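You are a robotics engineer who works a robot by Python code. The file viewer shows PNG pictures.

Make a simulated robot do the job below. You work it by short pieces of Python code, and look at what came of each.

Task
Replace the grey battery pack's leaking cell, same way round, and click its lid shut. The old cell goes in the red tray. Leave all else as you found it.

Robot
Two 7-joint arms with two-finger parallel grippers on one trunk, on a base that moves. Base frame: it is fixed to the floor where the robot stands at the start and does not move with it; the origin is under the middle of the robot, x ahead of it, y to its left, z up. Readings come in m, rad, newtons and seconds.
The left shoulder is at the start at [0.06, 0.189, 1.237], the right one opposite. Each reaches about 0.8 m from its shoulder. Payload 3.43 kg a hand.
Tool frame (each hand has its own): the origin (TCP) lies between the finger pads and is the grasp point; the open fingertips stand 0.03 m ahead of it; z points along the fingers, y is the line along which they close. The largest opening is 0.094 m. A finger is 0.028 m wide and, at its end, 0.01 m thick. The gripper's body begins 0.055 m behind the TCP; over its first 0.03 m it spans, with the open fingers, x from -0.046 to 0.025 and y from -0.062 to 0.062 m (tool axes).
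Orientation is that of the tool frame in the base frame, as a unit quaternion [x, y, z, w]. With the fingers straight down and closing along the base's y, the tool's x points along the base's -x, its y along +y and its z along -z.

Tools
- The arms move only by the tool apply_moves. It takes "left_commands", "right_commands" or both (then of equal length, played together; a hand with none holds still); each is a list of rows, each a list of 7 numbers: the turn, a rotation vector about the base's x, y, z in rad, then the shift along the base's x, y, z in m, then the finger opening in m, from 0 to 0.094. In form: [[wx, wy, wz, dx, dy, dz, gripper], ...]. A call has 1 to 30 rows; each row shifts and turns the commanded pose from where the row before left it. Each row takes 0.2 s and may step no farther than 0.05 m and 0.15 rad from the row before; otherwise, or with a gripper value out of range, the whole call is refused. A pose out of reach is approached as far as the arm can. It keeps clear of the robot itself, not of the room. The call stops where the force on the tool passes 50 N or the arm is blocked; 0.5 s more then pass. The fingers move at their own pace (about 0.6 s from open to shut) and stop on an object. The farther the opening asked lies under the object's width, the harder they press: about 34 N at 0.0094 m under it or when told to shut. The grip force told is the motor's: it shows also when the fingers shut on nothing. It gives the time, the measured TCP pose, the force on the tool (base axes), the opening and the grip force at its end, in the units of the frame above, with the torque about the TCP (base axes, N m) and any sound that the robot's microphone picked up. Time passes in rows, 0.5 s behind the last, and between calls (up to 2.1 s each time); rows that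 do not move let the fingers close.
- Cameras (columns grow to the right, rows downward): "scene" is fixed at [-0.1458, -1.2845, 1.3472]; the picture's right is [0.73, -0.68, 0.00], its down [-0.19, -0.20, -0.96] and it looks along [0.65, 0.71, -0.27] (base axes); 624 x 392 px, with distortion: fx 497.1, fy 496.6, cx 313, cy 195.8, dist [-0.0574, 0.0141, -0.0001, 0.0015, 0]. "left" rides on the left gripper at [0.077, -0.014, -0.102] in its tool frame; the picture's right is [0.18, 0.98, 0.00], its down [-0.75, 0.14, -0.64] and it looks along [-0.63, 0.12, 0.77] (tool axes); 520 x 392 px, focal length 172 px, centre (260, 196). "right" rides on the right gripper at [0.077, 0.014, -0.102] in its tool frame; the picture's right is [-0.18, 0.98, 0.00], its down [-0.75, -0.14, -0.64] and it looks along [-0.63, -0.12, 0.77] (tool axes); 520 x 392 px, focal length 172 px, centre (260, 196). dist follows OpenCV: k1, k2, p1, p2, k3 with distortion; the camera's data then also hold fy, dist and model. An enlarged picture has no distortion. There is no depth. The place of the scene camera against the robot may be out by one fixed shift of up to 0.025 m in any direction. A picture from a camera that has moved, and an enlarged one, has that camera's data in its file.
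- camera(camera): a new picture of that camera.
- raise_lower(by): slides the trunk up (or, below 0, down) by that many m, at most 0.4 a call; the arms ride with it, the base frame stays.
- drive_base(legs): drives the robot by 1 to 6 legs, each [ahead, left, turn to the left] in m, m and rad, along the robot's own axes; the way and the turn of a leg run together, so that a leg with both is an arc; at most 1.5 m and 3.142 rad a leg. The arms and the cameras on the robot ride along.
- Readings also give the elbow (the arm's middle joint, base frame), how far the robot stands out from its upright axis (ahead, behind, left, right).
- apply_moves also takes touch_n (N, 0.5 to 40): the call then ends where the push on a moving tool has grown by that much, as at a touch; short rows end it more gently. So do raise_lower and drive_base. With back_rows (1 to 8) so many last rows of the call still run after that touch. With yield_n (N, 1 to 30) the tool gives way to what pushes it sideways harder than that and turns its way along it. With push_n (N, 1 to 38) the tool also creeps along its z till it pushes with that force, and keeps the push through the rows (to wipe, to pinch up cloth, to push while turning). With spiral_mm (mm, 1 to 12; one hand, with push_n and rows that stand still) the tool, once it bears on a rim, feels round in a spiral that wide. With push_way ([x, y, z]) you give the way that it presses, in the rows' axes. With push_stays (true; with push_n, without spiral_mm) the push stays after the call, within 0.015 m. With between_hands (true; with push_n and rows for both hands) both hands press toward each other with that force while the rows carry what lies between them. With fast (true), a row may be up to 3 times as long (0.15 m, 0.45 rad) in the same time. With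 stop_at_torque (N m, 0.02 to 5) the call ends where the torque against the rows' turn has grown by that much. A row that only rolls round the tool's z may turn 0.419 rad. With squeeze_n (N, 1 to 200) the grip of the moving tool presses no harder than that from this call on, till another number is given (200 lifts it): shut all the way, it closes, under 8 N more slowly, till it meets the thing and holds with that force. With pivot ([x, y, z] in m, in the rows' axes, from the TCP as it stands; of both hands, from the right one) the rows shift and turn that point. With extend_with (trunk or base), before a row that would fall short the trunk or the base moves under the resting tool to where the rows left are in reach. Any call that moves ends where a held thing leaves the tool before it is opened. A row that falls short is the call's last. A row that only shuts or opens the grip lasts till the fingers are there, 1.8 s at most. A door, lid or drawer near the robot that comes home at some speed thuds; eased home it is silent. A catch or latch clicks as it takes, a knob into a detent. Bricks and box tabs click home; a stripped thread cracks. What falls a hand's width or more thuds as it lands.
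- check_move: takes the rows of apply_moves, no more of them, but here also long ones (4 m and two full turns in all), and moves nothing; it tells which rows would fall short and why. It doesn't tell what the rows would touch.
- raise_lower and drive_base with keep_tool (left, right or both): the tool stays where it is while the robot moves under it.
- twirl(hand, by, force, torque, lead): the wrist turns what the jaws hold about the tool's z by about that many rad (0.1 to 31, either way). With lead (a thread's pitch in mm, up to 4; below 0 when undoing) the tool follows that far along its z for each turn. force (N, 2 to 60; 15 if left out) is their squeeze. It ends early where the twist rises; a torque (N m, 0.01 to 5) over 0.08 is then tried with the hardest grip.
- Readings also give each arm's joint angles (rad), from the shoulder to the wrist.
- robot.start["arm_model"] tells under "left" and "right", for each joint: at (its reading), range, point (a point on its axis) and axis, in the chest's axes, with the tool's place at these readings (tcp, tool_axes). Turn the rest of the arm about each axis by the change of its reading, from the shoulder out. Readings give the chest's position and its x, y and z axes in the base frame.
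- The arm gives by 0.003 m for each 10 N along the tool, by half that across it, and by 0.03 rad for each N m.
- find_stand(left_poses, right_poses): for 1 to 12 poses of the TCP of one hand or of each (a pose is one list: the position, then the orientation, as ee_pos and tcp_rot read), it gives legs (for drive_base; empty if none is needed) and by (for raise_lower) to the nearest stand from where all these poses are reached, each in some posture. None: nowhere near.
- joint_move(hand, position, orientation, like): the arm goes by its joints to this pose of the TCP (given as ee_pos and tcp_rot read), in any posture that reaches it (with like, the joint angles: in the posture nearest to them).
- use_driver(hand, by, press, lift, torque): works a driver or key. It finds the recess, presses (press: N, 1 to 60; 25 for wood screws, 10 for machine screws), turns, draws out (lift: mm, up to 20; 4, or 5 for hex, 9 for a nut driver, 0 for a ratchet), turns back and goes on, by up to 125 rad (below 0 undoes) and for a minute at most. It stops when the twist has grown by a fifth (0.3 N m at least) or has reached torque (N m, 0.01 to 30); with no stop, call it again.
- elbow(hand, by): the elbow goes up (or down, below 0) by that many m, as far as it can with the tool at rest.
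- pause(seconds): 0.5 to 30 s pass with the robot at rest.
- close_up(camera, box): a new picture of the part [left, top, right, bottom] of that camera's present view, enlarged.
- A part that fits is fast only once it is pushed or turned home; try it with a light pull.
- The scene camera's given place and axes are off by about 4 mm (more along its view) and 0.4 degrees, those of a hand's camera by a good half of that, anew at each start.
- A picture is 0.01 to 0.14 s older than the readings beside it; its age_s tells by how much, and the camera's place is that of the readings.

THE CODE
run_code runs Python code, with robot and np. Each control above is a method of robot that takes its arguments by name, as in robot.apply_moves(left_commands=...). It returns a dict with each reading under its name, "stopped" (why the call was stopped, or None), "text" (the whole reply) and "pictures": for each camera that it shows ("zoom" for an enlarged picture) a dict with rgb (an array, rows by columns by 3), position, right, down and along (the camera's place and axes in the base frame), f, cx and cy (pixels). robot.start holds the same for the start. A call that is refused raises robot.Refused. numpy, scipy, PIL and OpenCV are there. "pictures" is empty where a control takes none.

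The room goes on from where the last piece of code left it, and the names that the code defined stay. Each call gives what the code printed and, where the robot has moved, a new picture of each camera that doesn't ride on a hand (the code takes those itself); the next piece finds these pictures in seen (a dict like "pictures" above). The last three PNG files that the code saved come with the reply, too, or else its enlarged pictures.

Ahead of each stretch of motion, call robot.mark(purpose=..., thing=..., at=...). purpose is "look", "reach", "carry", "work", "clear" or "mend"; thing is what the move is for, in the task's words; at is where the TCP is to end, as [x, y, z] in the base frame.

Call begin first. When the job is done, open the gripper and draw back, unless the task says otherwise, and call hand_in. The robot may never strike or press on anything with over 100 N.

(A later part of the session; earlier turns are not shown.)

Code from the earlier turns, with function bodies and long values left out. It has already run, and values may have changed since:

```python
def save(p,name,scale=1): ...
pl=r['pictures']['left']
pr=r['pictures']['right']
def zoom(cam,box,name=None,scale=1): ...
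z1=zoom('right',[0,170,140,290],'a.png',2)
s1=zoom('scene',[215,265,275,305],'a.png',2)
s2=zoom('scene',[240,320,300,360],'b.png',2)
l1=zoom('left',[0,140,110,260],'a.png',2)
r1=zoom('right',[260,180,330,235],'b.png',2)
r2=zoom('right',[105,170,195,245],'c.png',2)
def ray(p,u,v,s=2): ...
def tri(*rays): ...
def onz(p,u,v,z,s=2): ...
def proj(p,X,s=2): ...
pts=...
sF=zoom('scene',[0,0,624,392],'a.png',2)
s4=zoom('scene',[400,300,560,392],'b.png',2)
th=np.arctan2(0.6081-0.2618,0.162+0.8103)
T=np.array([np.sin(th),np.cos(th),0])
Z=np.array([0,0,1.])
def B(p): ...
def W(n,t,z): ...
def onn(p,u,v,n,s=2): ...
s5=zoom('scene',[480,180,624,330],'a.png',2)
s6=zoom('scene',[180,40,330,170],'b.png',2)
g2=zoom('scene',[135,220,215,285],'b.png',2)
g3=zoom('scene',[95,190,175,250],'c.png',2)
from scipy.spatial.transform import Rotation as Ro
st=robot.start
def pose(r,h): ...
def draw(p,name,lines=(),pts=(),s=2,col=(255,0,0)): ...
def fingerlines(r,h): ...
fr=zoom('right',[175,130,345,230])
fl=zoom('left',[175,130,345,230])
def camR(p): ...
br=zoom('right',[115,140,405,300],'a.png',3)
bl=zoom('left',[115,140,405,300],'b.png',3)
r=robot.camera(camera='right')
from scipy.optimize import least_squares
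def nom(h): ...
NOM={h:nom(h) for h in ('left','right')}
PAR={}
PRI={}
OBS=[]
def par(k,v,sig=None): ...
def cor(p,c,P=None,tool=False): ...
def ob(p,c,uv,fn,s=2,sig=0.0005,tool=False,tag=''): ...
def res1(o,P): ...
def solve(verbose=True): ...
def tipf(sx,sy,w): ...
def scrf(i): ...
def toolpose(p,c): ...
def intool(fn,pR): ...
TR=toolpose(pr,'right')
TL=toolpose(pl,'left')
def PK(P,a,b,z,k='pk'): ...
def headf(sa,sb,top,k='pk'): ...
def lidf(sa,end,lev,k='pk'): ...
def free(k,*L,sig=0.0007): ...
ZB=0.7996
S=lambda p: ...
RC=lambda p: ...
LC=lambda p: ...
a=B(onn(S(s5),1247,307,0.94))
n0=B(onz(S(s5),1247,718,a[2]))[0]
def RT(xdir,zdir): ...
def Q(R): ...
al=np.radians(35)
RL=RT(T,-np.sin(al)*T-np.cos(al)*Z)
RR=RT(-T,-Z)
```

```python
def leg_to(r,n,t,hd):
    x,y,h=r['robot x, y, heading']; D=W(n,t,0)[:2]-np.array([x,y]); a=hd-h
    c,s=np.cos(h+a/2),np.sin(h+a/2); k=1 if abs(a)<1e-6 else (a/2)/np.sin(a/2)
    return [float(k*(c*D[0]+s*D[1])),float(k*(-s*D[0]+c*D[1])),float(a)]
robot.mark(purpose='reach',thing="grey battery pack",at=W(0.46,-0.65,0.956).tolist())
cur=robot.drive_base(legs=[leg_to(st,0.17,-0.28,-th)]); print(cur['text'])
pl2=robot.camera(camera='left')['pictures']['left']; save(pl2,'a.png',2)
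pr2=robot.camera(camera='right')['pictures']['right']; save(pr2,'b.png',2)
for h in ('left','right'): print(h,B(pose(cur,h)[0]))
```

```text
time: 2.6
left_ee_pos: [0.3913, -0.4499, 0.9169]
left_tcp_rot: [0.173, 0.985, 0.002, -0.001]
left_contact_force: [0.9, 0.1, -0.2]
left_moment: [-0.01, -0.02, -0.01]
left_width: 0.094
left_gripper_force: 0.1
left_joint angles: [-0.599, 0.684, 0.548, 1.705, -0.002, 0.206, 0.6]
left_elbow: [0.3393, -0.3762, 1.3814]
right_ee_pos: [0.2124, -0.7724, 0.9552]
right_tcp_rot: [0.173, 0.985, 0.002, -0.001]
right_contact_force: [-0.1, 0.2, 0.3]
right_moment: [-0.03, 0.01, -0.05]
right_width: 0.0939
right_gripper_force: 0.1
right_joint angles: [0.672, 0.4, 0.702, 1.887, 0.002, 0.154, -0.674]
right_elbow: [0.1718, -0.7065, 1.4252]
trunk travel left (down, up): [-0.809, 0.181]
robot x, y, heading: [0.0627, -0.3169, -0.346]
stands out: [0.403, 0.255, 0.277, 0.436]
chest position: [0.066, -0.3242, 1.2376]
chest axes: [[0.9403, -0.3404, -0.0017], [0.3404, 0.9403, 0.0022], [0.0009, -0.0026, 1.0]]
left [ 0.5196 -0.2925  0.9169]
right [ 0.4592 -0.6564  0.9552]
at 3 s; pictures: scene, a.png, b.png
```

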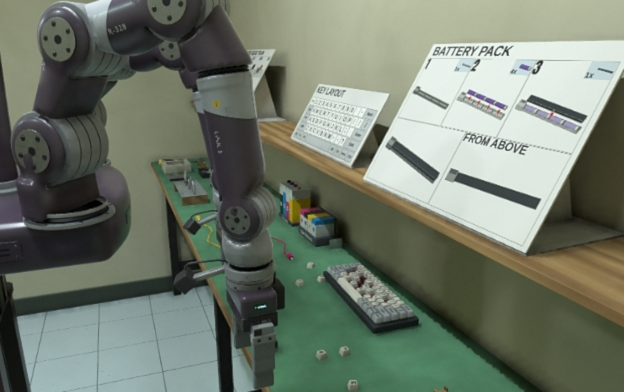

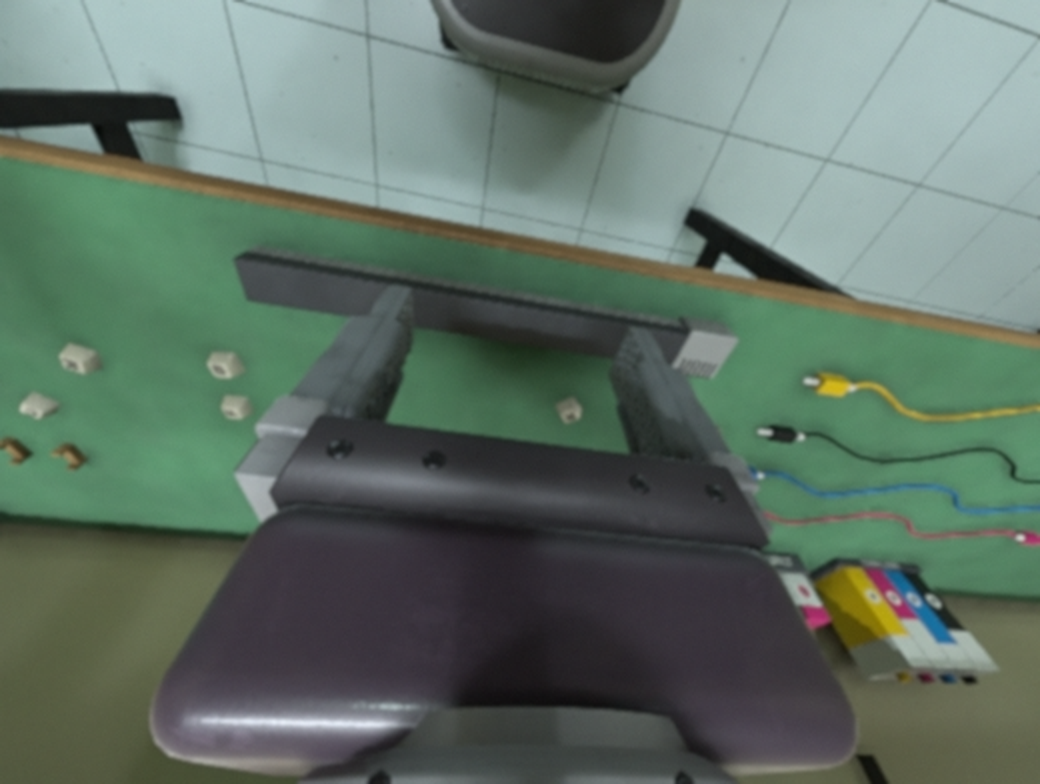

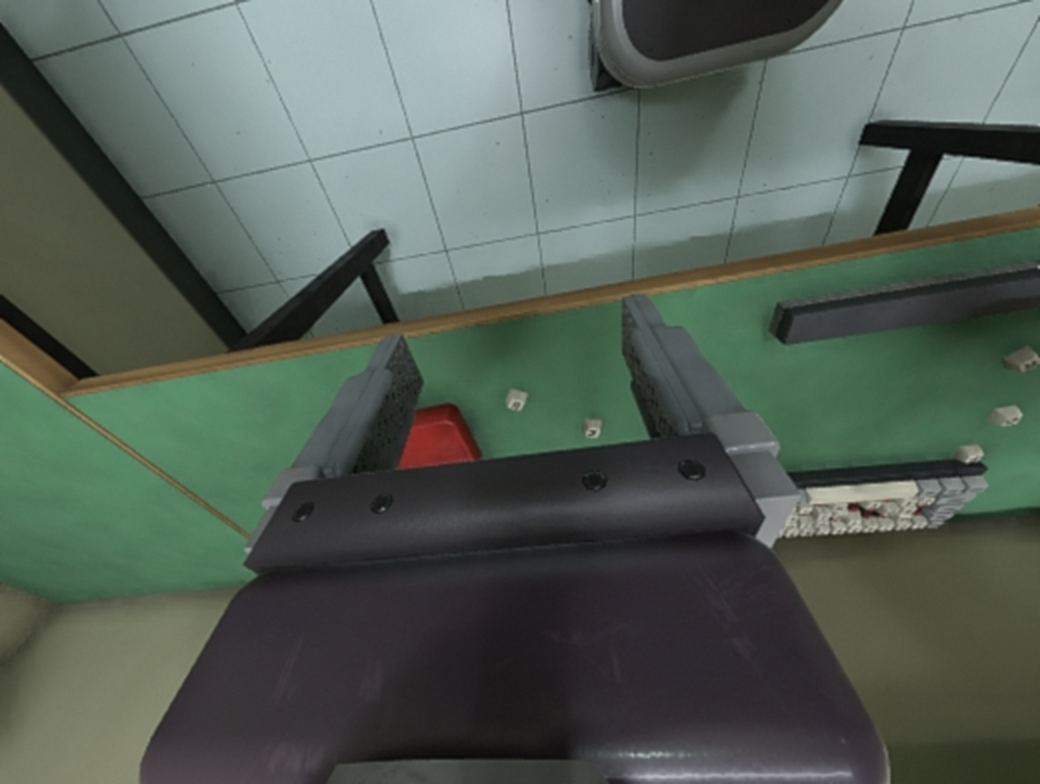

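```python
def packlines(k='pk',lid=True):
    P=PAR; L=[[headf(a,b,1,k)(P) for a,b in [(-1,-1),(-1,1),(1,1),(1,-1),(-1,-1)]]]
    for lev in ((0,1,2) if lid else (0,1)): L.append([lidf(a,e,lev,k)(P) for a,e in [(-1,0),(-1,1),(1,1),(1,0),(-1,0)]])
    return L
def boxat(p,c,Xs,m=8):
    uv=np.array([proj(cor(p,c),X,1) for X in Xs]); H,Wd=p['rgb'].shape[:2]
    lo=uv.min(0)-m; hi=uv.max(0)+m
    return [int(max(0,lo[0])),int(max(0,lo[1])),int(min(Wd,hi[0])),int(min(H,hi[1]))]
print('side bench',B(onz(RC(pr2),68,396,ZB)),B(onz(RC(pr2),0,355,ZB)))
print('G',B(onz(RC(pr2),1005,415,ZB+.004)),'R',B(onz(RC(pr2),1022,358,ZB+.004)))
l2=zoom('left',[310,140,400,215]); draw(LC(l2),'a.png',packlines())
l3=zoom('left',[95,110,195,185]); draw(LC(l3),'b.png',packlines())
r4=zoom('right',[370,120,470,190]); draw(RC(r4),'c.png',packlines())
```

```text
side bench [ 0.5139 -1.113   0.7996] [ 0.4632 -1.1244  0.7996]
G [ 0.7086 -0.1945  0.8036] R [ 0.6311 -0.2287  0.8036]
at 3 s; pictures: a.png, b.png, c.png
```

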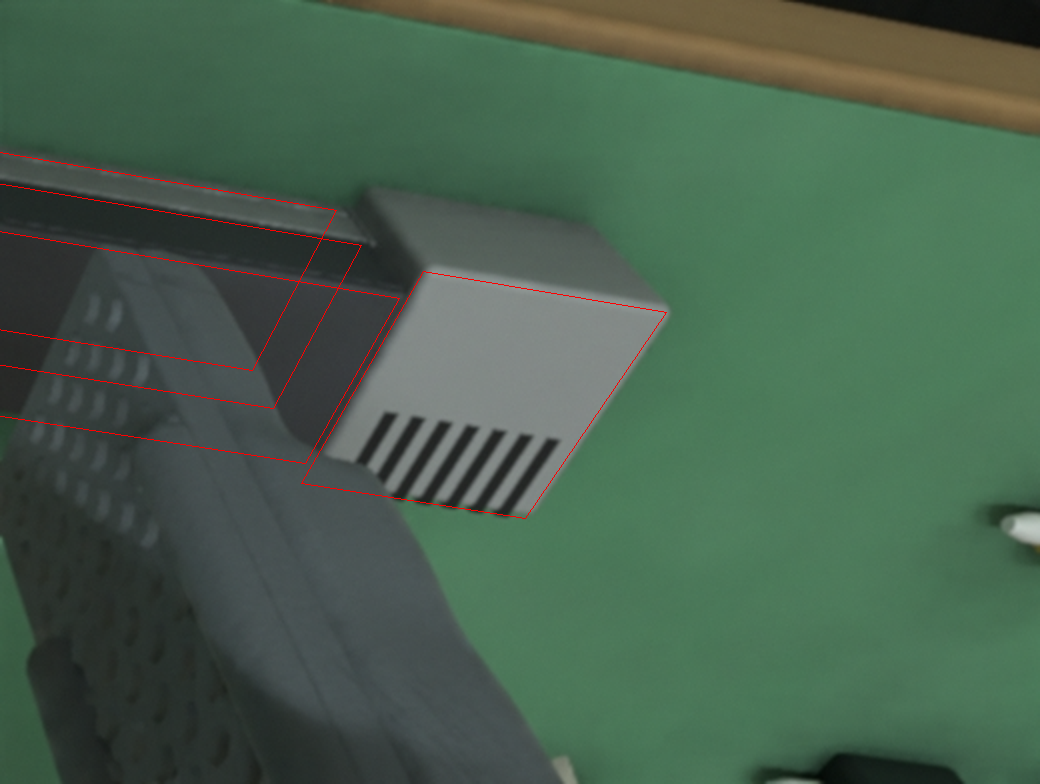

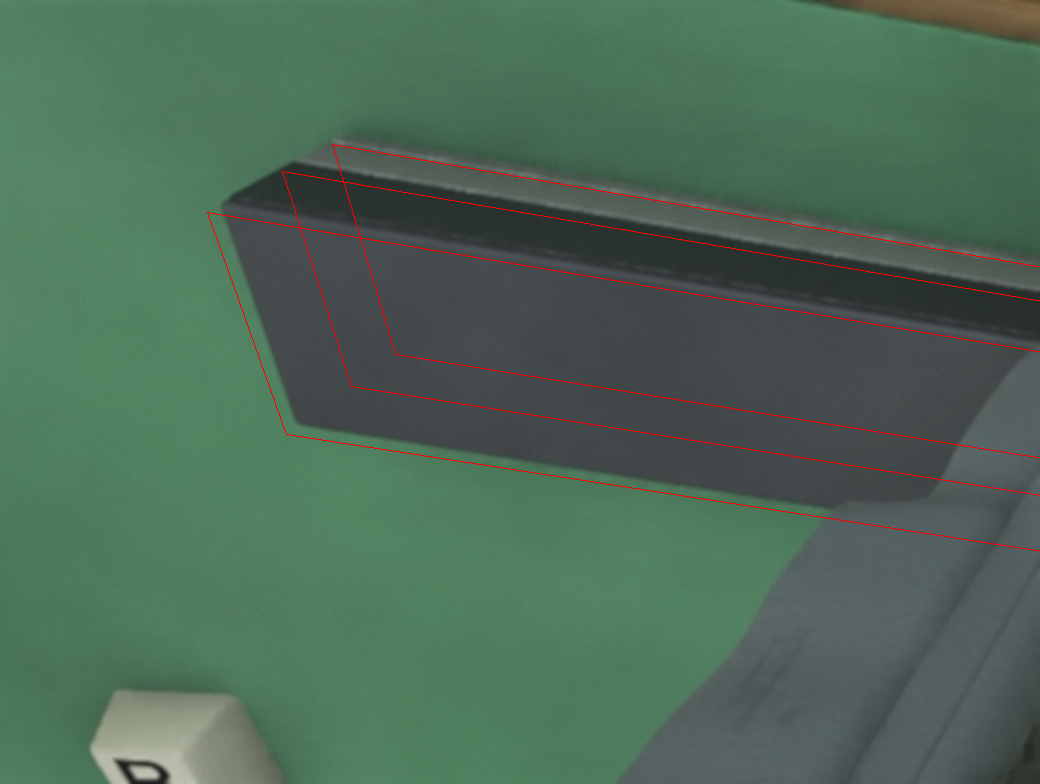

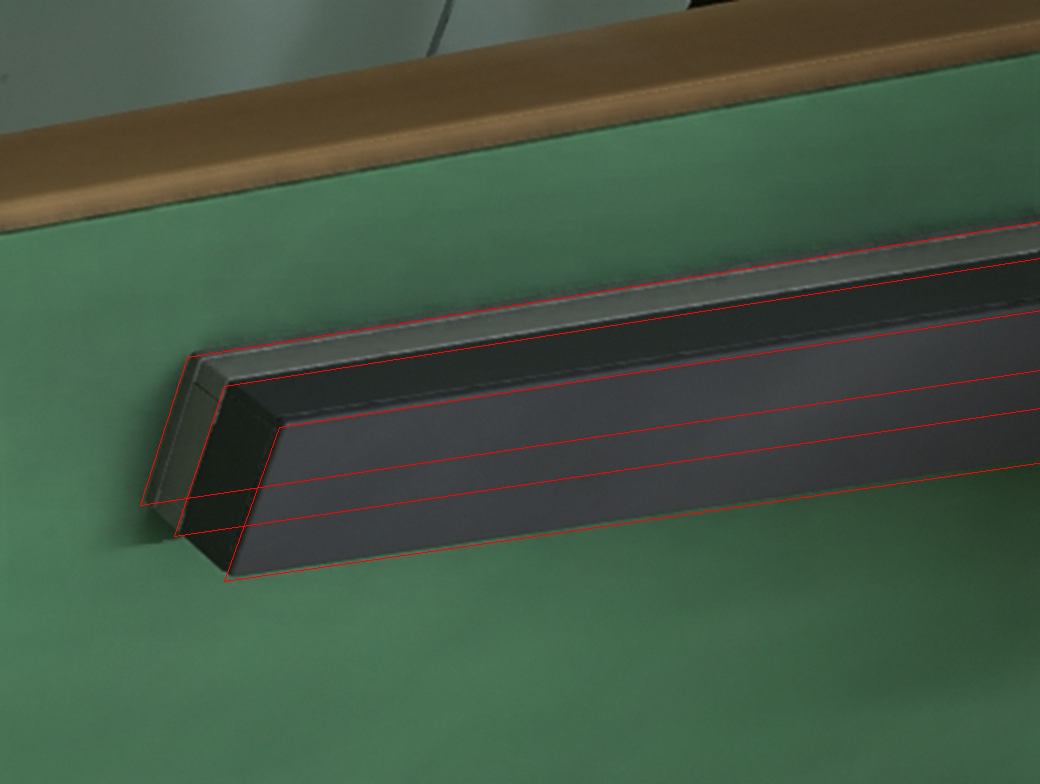

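```python
for uv,arg in [((422,266),(-1,-1,1)),((671,309),(-1,1,1)),((531,517),(1,1,1)),((370,185),(-1,-1,0)),((590,222),(-1,1,0))]: ob(l2,'left',uv,headf(*arg),tag='h2')
for uv,arg in [((221,205),(-1,1,2)),((297,424),(1,1,2)),((295,161),(-1,1,1)),((342,136),(-1,1,0))]: ob(l3,'left',uv,lidf(*arg),tag='t2')
for uv,arg in [((281,422),(-1,1,2)),((230,576),(1,1,2)),((228,381),(-1,1,1)),((192,353),(-1,1,0)),((145,502),(1,1,0))]: ob(r4,'right',uv,lidf(*arg),tag='t2')
solve(False); print({k:PAR[k] for k in ('left_t','left_r','right_t','right_r','pk','zb','head','lid')}); print(max(np.linalg.norm(res1(o,PAR)) for o in OBS))
ZB=PAR['zb'][0]
from scipy.interpolate import PchipInterpolator
def axes(k='pk'):
    t=PAR[k][2]; return np.array([np.cos(t),-np.sin(t),0]),np.array([np.sin(t),np.cos(t),0])
def bez(pts,s):
    pts=[np.array(p,float) for p in pts]
    while len(pts)>1: pts=[a*(1-s)+b*s for a,b in zip(pts[:-1],pts[1:])]
    return pts[0]
def ease(s,a=0.25):
    v=1/(1-a)
    return v*s*s/(2*a) if s<a else (1-v*(1-s)**2/(2*a) if s>1-a else v*(s-a/2))
def rows_from(poses,gs):
    out=[]
    for (p0,R0),(p1,R1),g in zip(poses[:-1],poses[1:],gs):
        out.append([*map(float,Ro.from_matrix(R1@R0.T).as_rotvec()),*map(float,p1-p0),float(g)])
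    return out
def plan(p0,R0,ctrl,R1,g0,g1,n=None,rw=(0,1),vmax=0.042,wmax=0.135):
    rv=Ro.from_matrix(R1@R0.T).as_rotvec()
    for m in ([n] if n else range(2,61)):
        ss=[ease(i/m) for i in range(m+1)]
        P=[(bez([p0]+list(ctrl),s),Ro.from_rotvec(rv*np.clip((s-rw[0])/(rw[1]-rw[0]),0,1)).as_matrix()@R0) for s in ss]
        rows=rows_from(P,[g0+(g1-g0)*s for s in ss[1:]]); A=np.array(rows)
        if n or (np.linalg.norm(A[:,3:6],axis=1).max()<=vmax and np.linalg.norm(A[:,:3],axis=1).max()<=wmax): return rows
def show(r):
    print('t',r['time'],'stopped:',r['stopped'])
    for h in ('left','right'):
        p,R=pose(r,h); print(h,'B',B(p),'x',B(R[:,0]),'z',B(R[:,2]),'F',B(np.array(r[h+'_contact_force'])).round(1),'M',B(np.array(r[h+'_moment'])).round(2),'w',r[h+'_width'],'g',r[h+'_gripper_force'],'q',r[h+'_joint angles'])
    print([l for l in r['text'].split('\n') if not l.startswith(('left_','right_','time','chest axes'))])
A_,B_=axes()
al=np.radians(35)
RL=RT(B_,-np.sin(al)*B_-np.cos(al)*Z); RR=RT(-B_,-Z)
PLg=PK(PAR,0,-0.004,0.011)-0.03*RL[:,2]; PRg=PK(PAR,0,-0.080,0.012+0.03)
rr=plan(*pose(cur,'right'),[PRg+0.09*Z-0.03*B_,PRg+0.03*Z],RR,0.094,0.046,n=20)
ll=plan(*pose(cur,'left'),[PLg+0.08*Z+0.02*B_,PLg+0.035*Z],RL,0.094,0.054,n=20)
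for x in (rr,ll): print(np.linalg.norm(np.array(x)[:,3:6],axis=1).max(),np.linalg.norm(np.array(x)[:,:3],axis=1).max())
print(robot.check_move(left_commands=ll+[[0,0,0,0,0,-0.035,0.054]],right_commands=rr+[[0,0,0,0,0,-0.03,0.046]])['text'])
```

```text
{'left_t': array([ 0.0001,  0.0004, -0.0049]), 'left_r': array([-0.0018, -0.0012,  0.0004]), 'right_t': array([ 0.0025, -0.0023, -0.0025]), 'right_r': array([ 0.0066,  0.0059, -0.0041]), 'pk': array([ 0.467 , -0.3319,  0.3453]), 'zb': array([0.7991]), 'head': array([0.0171, 0.017 , 0.0225]), 'lid': array([0.0133, 0.0183, 0.2997, 0.0231, 0.0097])}
0.0009785266408658896
0.04375678395119281 0.10488121181016771
0.017960153663418042 0.11072956071267184
every row is in reach
at 3 s; pictures: scene
```

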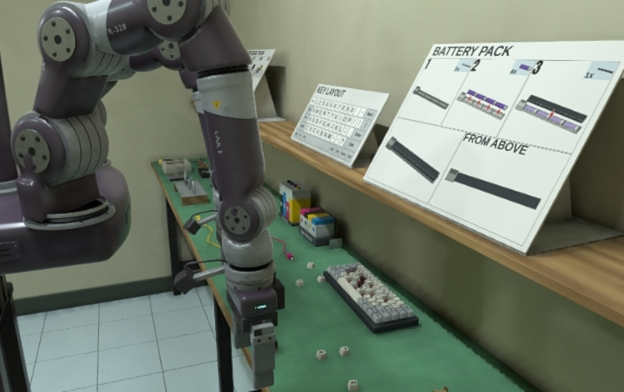

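```python
robot.mark(purpose='reach',thing="battery pack's lid (left hand to the pack's head)",at=PRg.tolist())
cur=robot.apply_moves(left_commands=ll,right_commands=rr); show(cur)
print(B(PLg+0.035*Z),B(PRg+0.03*Z))
def cam(c): return robot.camera(camera=c)['pictures'][c]
r5=zoom('right',[170,40,350,215]); draw(RC(r5),'a.png',packlines())
l5=zoom('left',[190,90,330,215]); draw(LC(l5),'b.png',packlines())
s7=zoom('scene',[195,235,305,360]); draw(S(s7),'c.png',packlines()+fingerlines(cur,'right')+fingerlines(cur,'left'))
```

```text
t 7.8 stopped: None
left B [ 0.5511 -0.1398  0.8707] x [-0.0002  0.8171 -0.5765] z [-0.0032 -0.5765 -0.8171] F [-0.1 -0.  -0.6] M [ 0.02 -0.03  0.03] w 0.055 g 0.0 q [0.213, 0.501, 1.429, 0.906, 1.0, 0.733, -2.683]
right B [ 0.5503 -0.2323  0.8731] x [-0.0005 -1.     -0.0028] z [-0.0005  0.0028 -1.    ] F [ 0.6 -0.7 -0.1] M [ 0.01 -0.04 -0.02] w 0.0471 g 0.1 q [-0.637, 0.888, 0.51, 1.452, 0.009, 0.286, -0.948]
["left joints allow a turn about the tool's z of: [0.349, -6.109]", "right joints allow a turn about the tool's z of: [3.84, -1.92]", 'trunk travel left (down, up): [-0.809, 0.181]', 'robot x, y, heading: [0.0627, -0.3168, -0.346]', 'stands out: [0.433, 0.255, 0.319, 0.279]', 'chest position: [0.0693, -0.321, 1.2345]']
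[ 0.5513 -0.1427  0.8697] [ 0.551  -0.2359  0.8711]
at 8 s; pictures: scene, a.png, b.png, c.png
```

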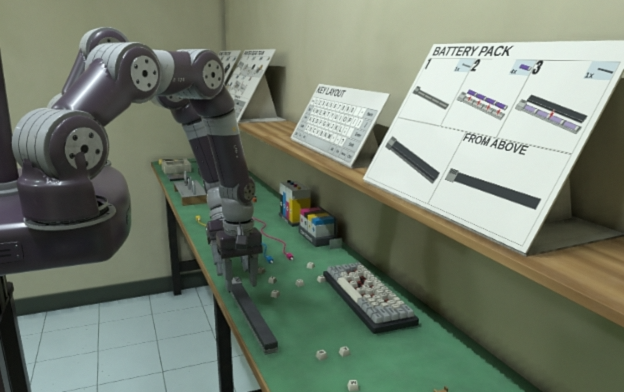

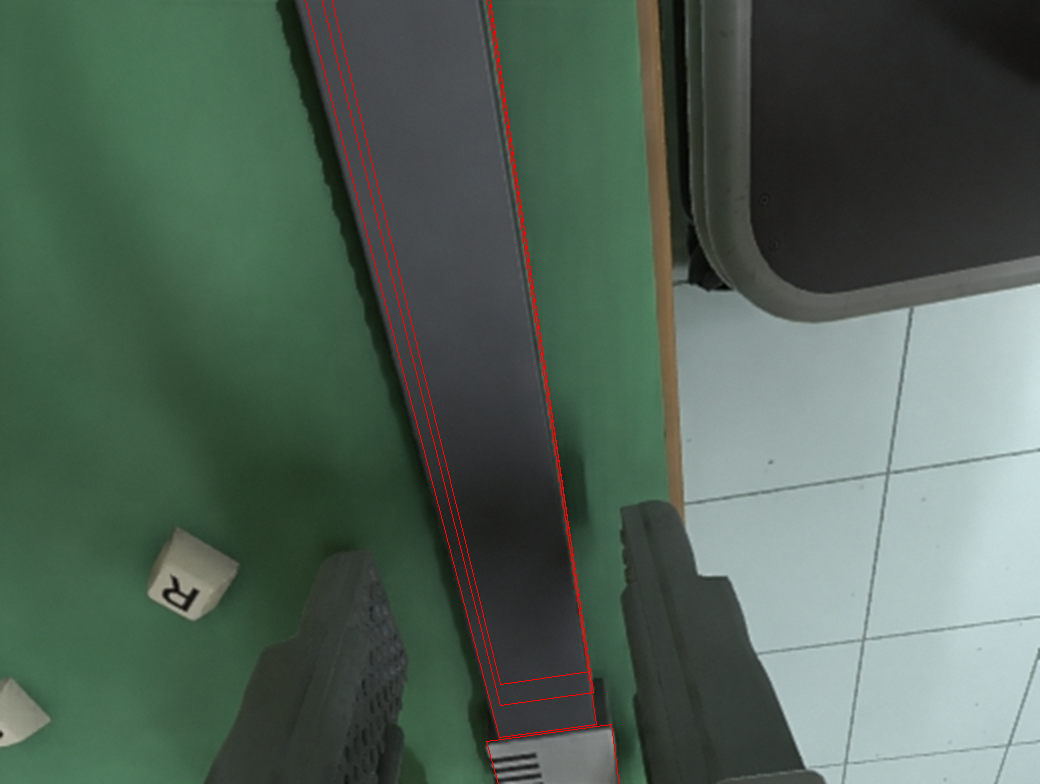

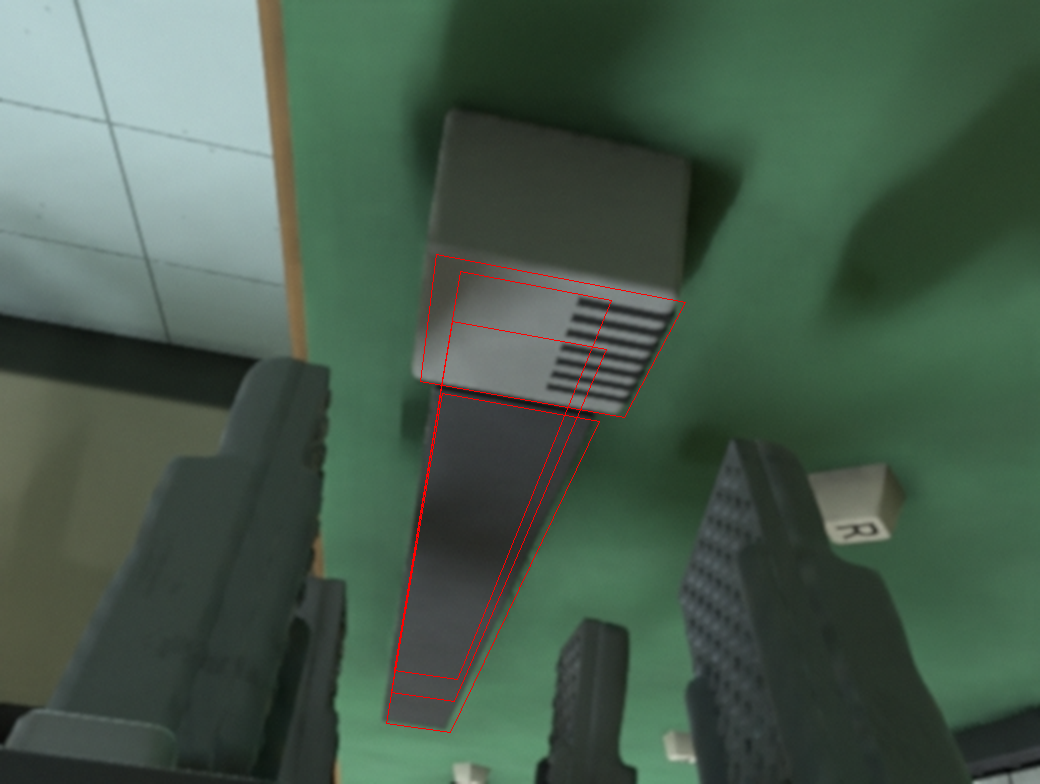

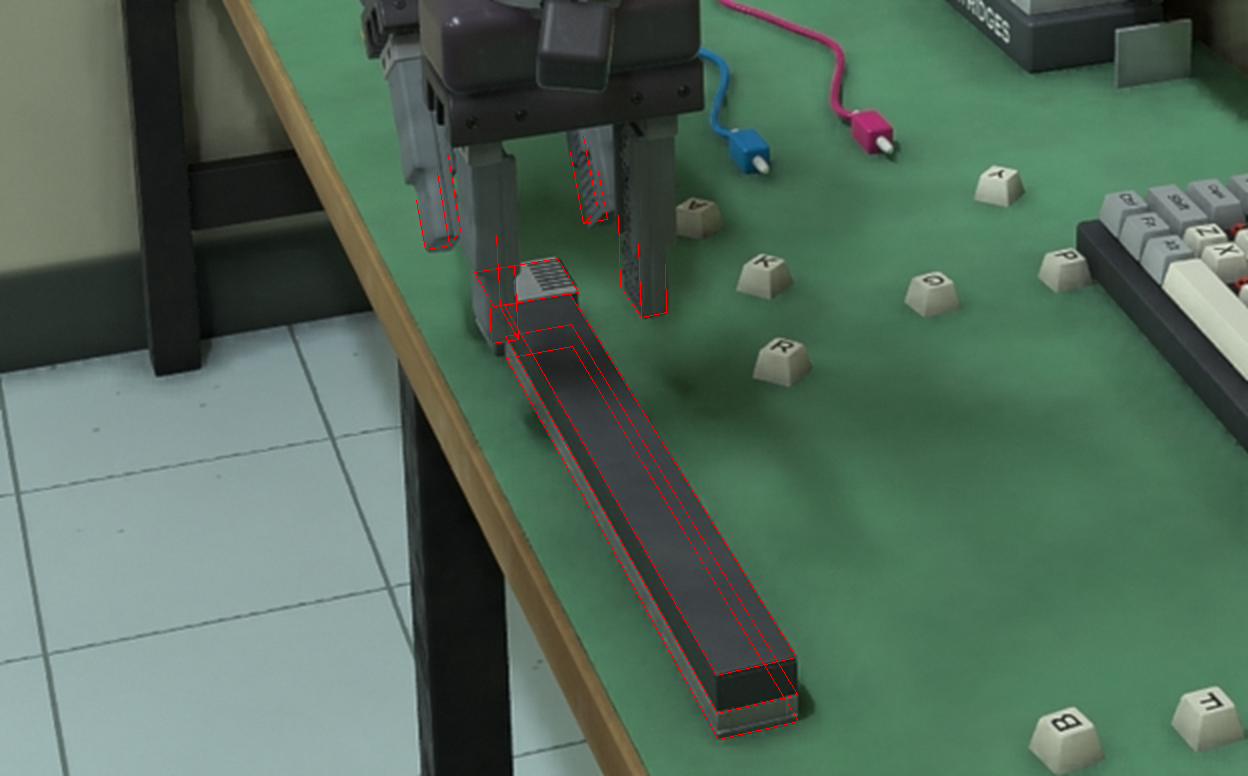

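```python
PLg2=PLg-0.0004*A_; PRg2=PRg+0.0004*A_
rr=plan(*pose(cur,'right'),[PRg2+0.015*Z,PRg2],RR,0.046,0.038,n=4)
ll=plan(*pose(cur,'left'),[PLg2+0.018*Z,PLg2],RL,0.054,0.046,n=4)
cur=robot.apply_moves(left_commands=ll,right_commands=rr); show(cur)
print(B(PLg2),B(PRg2))
r5=zoom('right',[200,90,330,215]); draw(RC(r5),'a.png',packlines()+fingerlines(cur,'right'))
l5=zoom('left',[190,90,330,215]); draw(LC(l5),'b.png',packlines())
s7=zoom('scene',[210,265,270,310]); draw(S(s7),'c.png',fingerlines(cur,'right')+fingerlines(cur,'left'))
```

```text
t 9.1 stopped: None
left B [ 0.5502 -0.1448  0.8353] x [ 0.0011  0.8198 -0.5727] z [-0.003  -0.5727 -0.8198] F [0.9 1.3 0.5] M [ 0.01 -0.01 -0.05] w 0.0469 g 0.0 q [0.202, 0.653, 1.419, 0.796, 1.037, 0.709, -2.721]
right B [ 0.5505 -0.2372  0.8411] x [-0.0005 -1.      0.0018] z [ 0.0061 -0.0018 -1.    ] F [0.6 0.6 0.2] M [-0.01 -0.03  0.  ] w 0.039 g 0.0 q [-0.632, 0.981, 0.518, 1.388, -0.021, 0.248, -0.922]
["left joints allow a turn about the tool's z of: [0.349, -6.283]", "right joints allow a turn about the tool's z of: [3.84, -2.094]", 'trunk travel left (down, up): [-0.809, 0.181]', 'robot x, y, heading: [0.0627, -0.3168, -0.346]', 'stands out: [0.432, 0.255, 0.314, 0.279]', 'chest position: [0.0695, -0.321, 1.2345]']
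[ 0.5509 -0.1427  0.8347] [ 0.5514 -0.2359  0.8411]
at 9 s; pictures: scene, a.png, b.png, c.png
```

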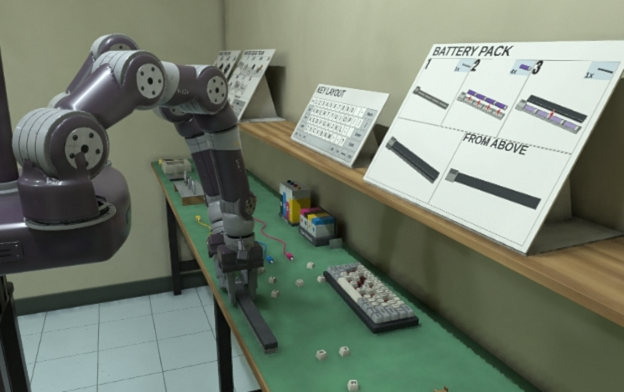

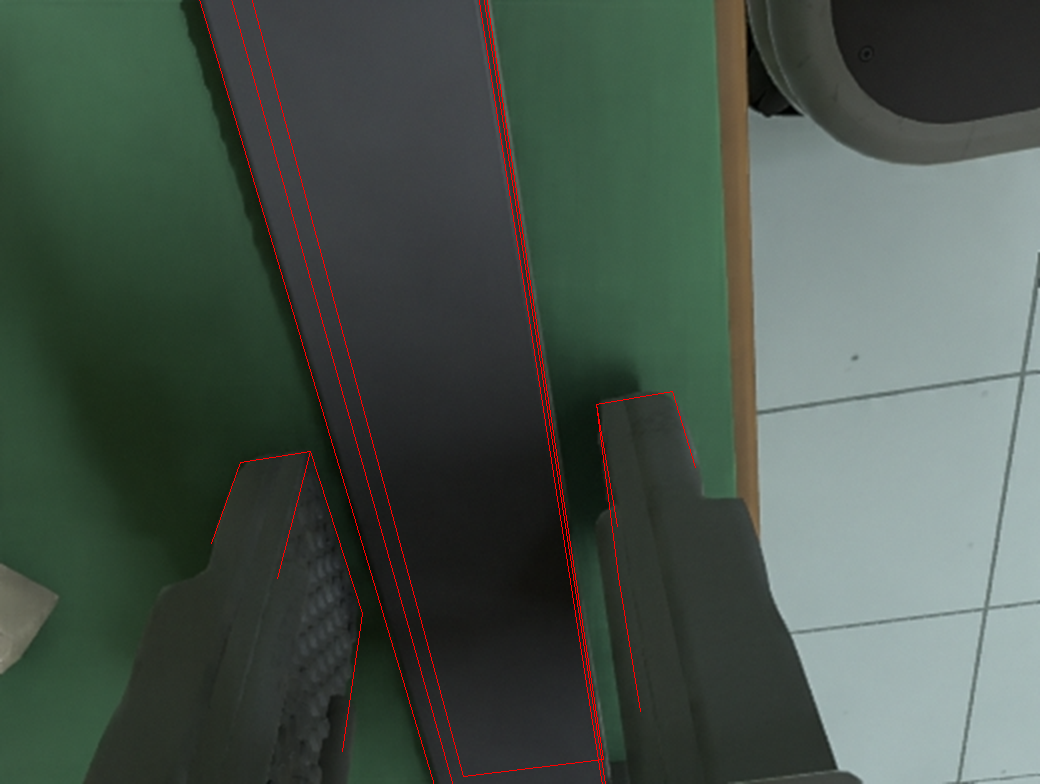

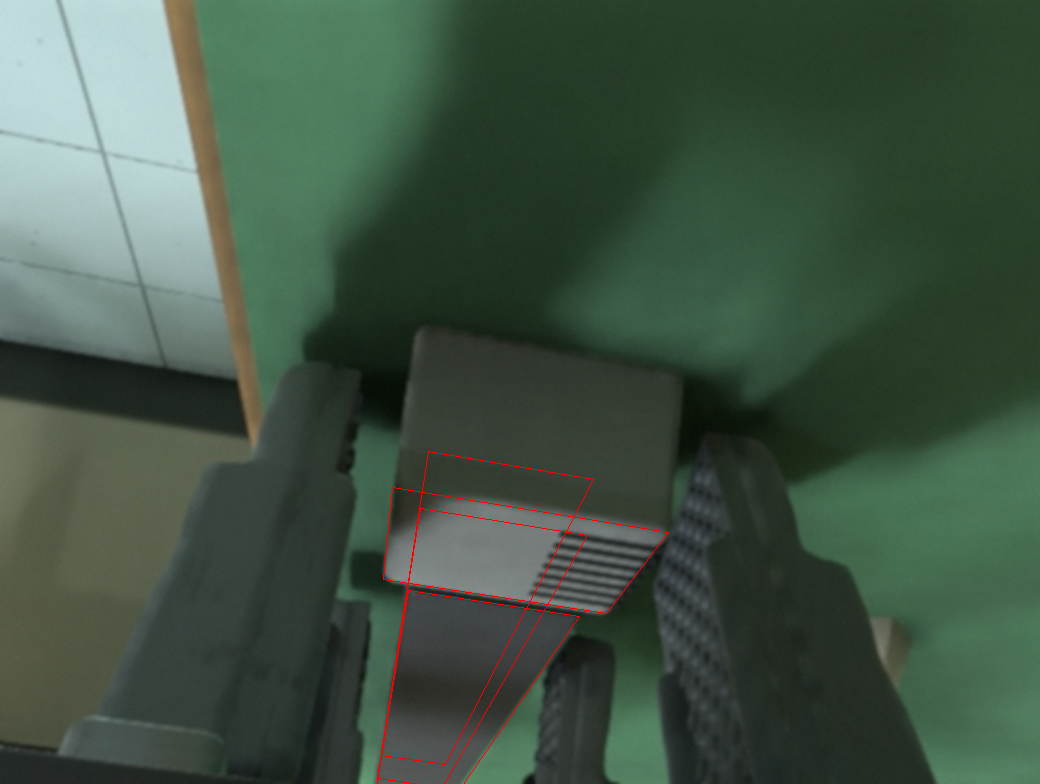

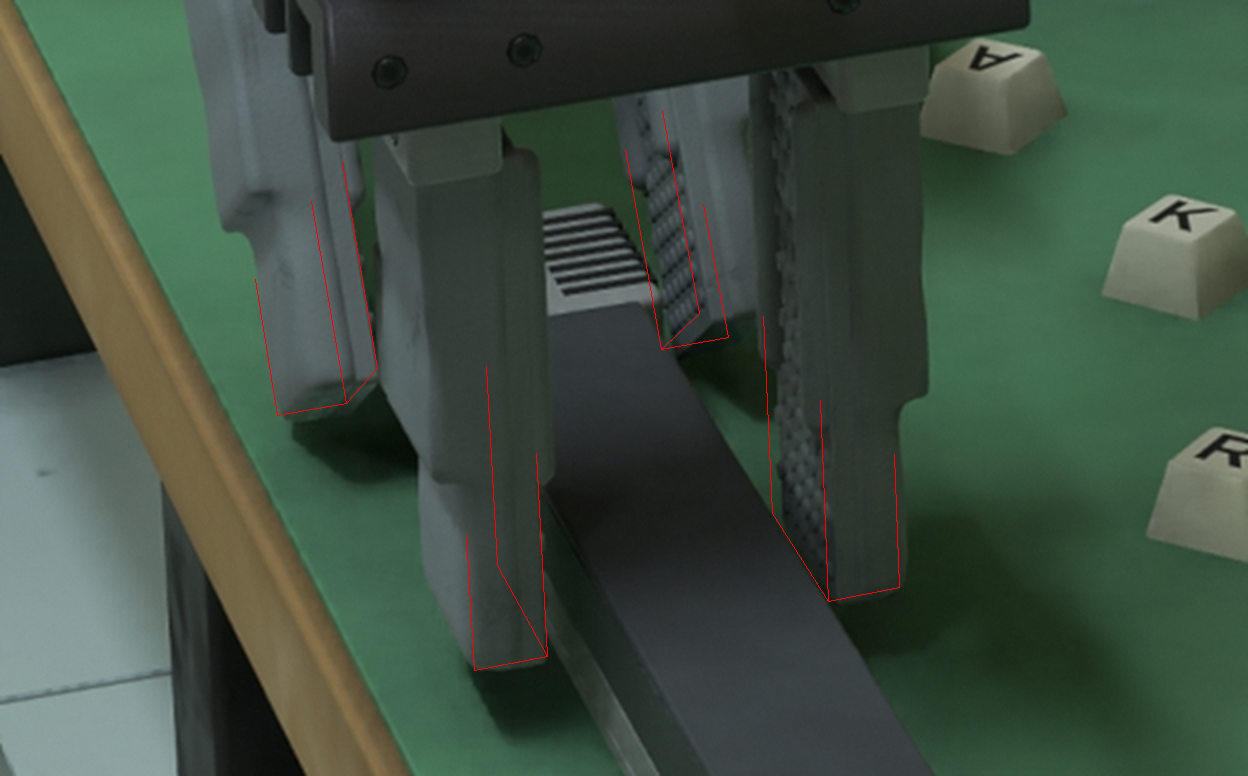

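```python
robot.mark(purpose='work',thing="battery pack: hold it down by its head, grip the lid",at=PRg.tolist())
d=0.0005*A_
cur=robot.apply_moves(left_commands=[[0,0,0,*d,0.0]],right_commands=[[0,0,0,*d,0.0]]); show(cur)
cur=robot.apply_moves(left_commands=[[0,0,0,0,0,0,0.0]]*3,push_n=18,push_way=[0,0,-1],push_stays=True); show(cur)
r5=zoom('right',[200,90,330,215]); draw(RC(r5),'a.png',packlines())
s7=zoom('scene',[195,255,305,360]); draw(S(s7),'c.png',packlines())
```

```text
t 9.6 stopped: None
left B [ 0.5503 -0.1435  0.8343] x [ 0.0003  0.8195 -0.573 ] z [-0.0056 -0.573  -0.8195] F [ 1.4 -0.1  0.6] M [-0.1   0.02 -0.06] w 0.034 g 34.2 q [0.201, 0.656, 1.415, 0.794, 1.035, 0.71, -2.717]
right B [ 0.5511 -0.2375  0.8413] x [-0.0088 -1.      0.0018] z [ 0.006  -0.0019 -1.    ] F [-1.3  0.4 -0.2] M [0.01 0.06 0.04] w 0.0263 g 33.7 q [-0.63, 0.983, 0.517, 1.386, -0.019, 0.251, -0.92]
["left joints allow a turn about the tool's z of: [0.349, -6.283]", "right joints allow a turn about the tool's z of: [3.84, -2.094]", 'trunk travel left (down, up): [-0.809, 0.181]', 'robot x, y, heading: [0.0627, -0.3168, -0.346]', 'stands out: [0.433, 0.255, 0.314, 0.279]', 'chest position: [0.0694, -0.3209, 1.2345]']
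t 10.4 stopped: None
left B [ 0.5504 -0.1433  0.8341] x [ 0.0038  0.8199 -0.5726] z [-0.0038 -0.5725 -0.8199] F [-0.4 -3.6 19.3] M [-0.02  0.05 -0.03] w 0.034 g 34.1 q [0.202, 0.668, 1.408, 0.787, 1.03, 0.714, -2.716]
right B [ 0.551  -0.2374  0.8414] x [-0.0088 -1.      0.0034] z [ 0.0049 -0.0035 -1.    ] F [-0.3  2.6 -0.3] M [-0.06  0.01  0.04] w 0.0262 g 34.2 q [-0.63, 0.99, 0.513, 1.379, -0.024, 0.257, -0.913]
["left joints allow a turn about the tool's z of: [0.349, -6.283]", 'trunk travel left (down, up): [-0.809, 0.181]', 'robot x, y, heading: [0.0627, -0.3168, -0.346]', 'stands out: [0.433, 0.255, 0.315, 0.28]', 'chest position: [0.0683, -0.3208, 1.2345]']
at 10 s; pictures: scene, a.png, c.png
```

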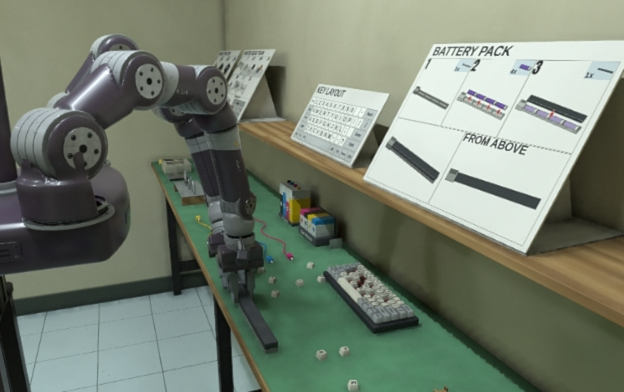

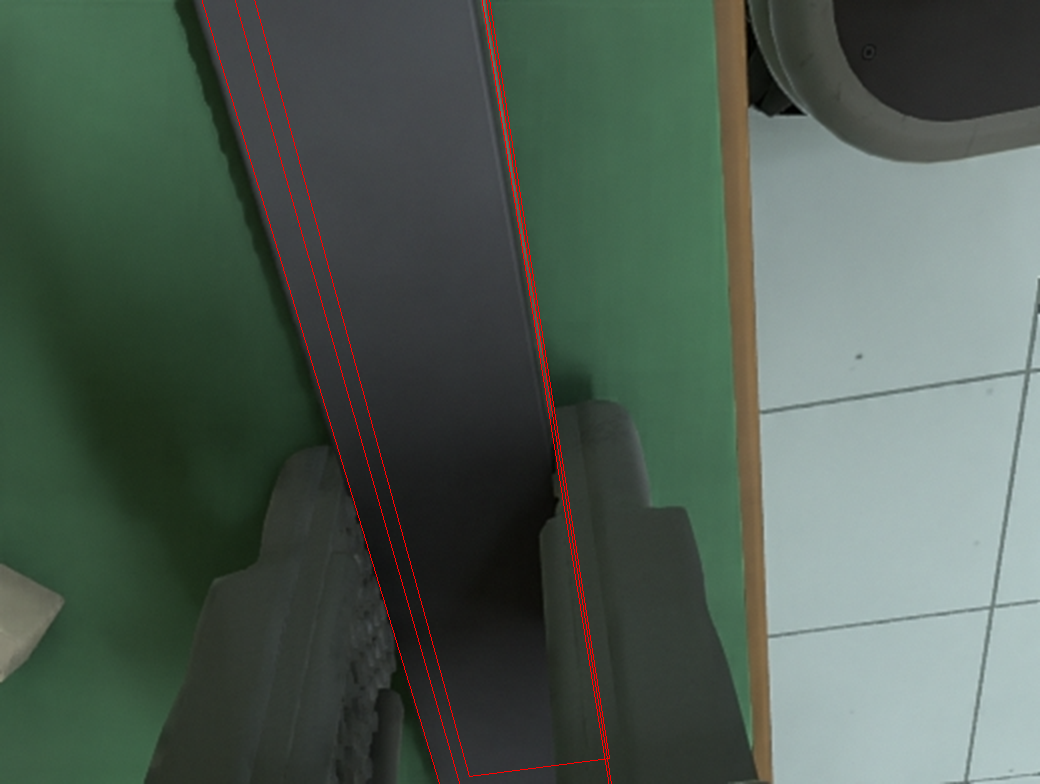

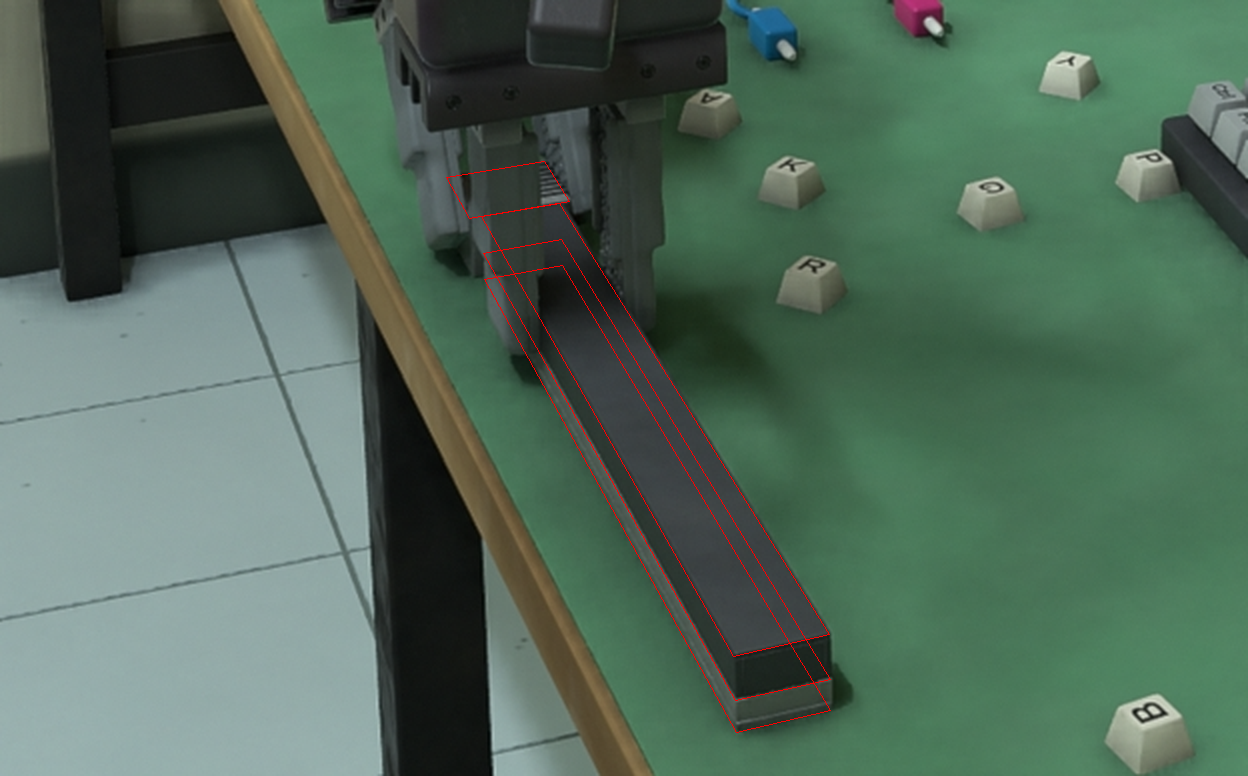

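```python
LIDG=pose(cur,'right'); LIDG_cam=toolpose(r5,'right'); print(B(LIDG_cam[0]))
robot.mark(purpose='work',thing="battery pack's lid: pull it off",at=(LIDG[0]+0.03*Z).tolist())
cur=robot.apply_moves(right_commands=[[0,0,0,0,0,0.0015,0.0]]*5); show(cur)
r5=zoom('right',[200,0,330,215]); draw(RC(r5),'a.png')
l5=zoom('left',[210,130,310,215],'b.png',2)
s7=zoom('scene',[195,255,305,360]); draw(S(s7),'c.png',packlines())
```

```text
[ 0.5515 -0.2373  0.8403]
t 12.6 stopped: None
left B [ 0.5505 -0.1433  0.8341] x [ 0.0028  0.8181 -0.5751] z [-0.003  -0.5751 -0.8181] F [-1.4 -2.  19.8] M [-0.1   0.01 -0.02] w 0.034 g 34.1 q [0.204, 0.668, 1.408, 0.785, 1.031, 0.717, -2.717]
right B [ 0.5518 -0.2359  0.8481] x [-0.0088 -1.      0.0018] z [ 0.006  -0.0019 -1.    ] F [-0.4 -0.1 -0.4] M [ 0.01 -0.04 -0.03] w 0.0262 g 33.8 q [-0.632, 0.963, 0.515, 1.396, -0.017, 0.264, -0.918]
["right joints allow a turn about the tool's z of: [3.84, -2.094]", 'trunk travel left (down, up): [-0.809, 0.181]', 'robot x, y, heading: [0.0627, -0.3168, -0.346]', 'stands out: [0.433, 0.255, 0.315, 0.28]', 'chest position: [0.0684, -0.3209, 1.2343]', 'heard: pop']
at 13 s; pictures: scene, a.png, b.png, c.png
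```

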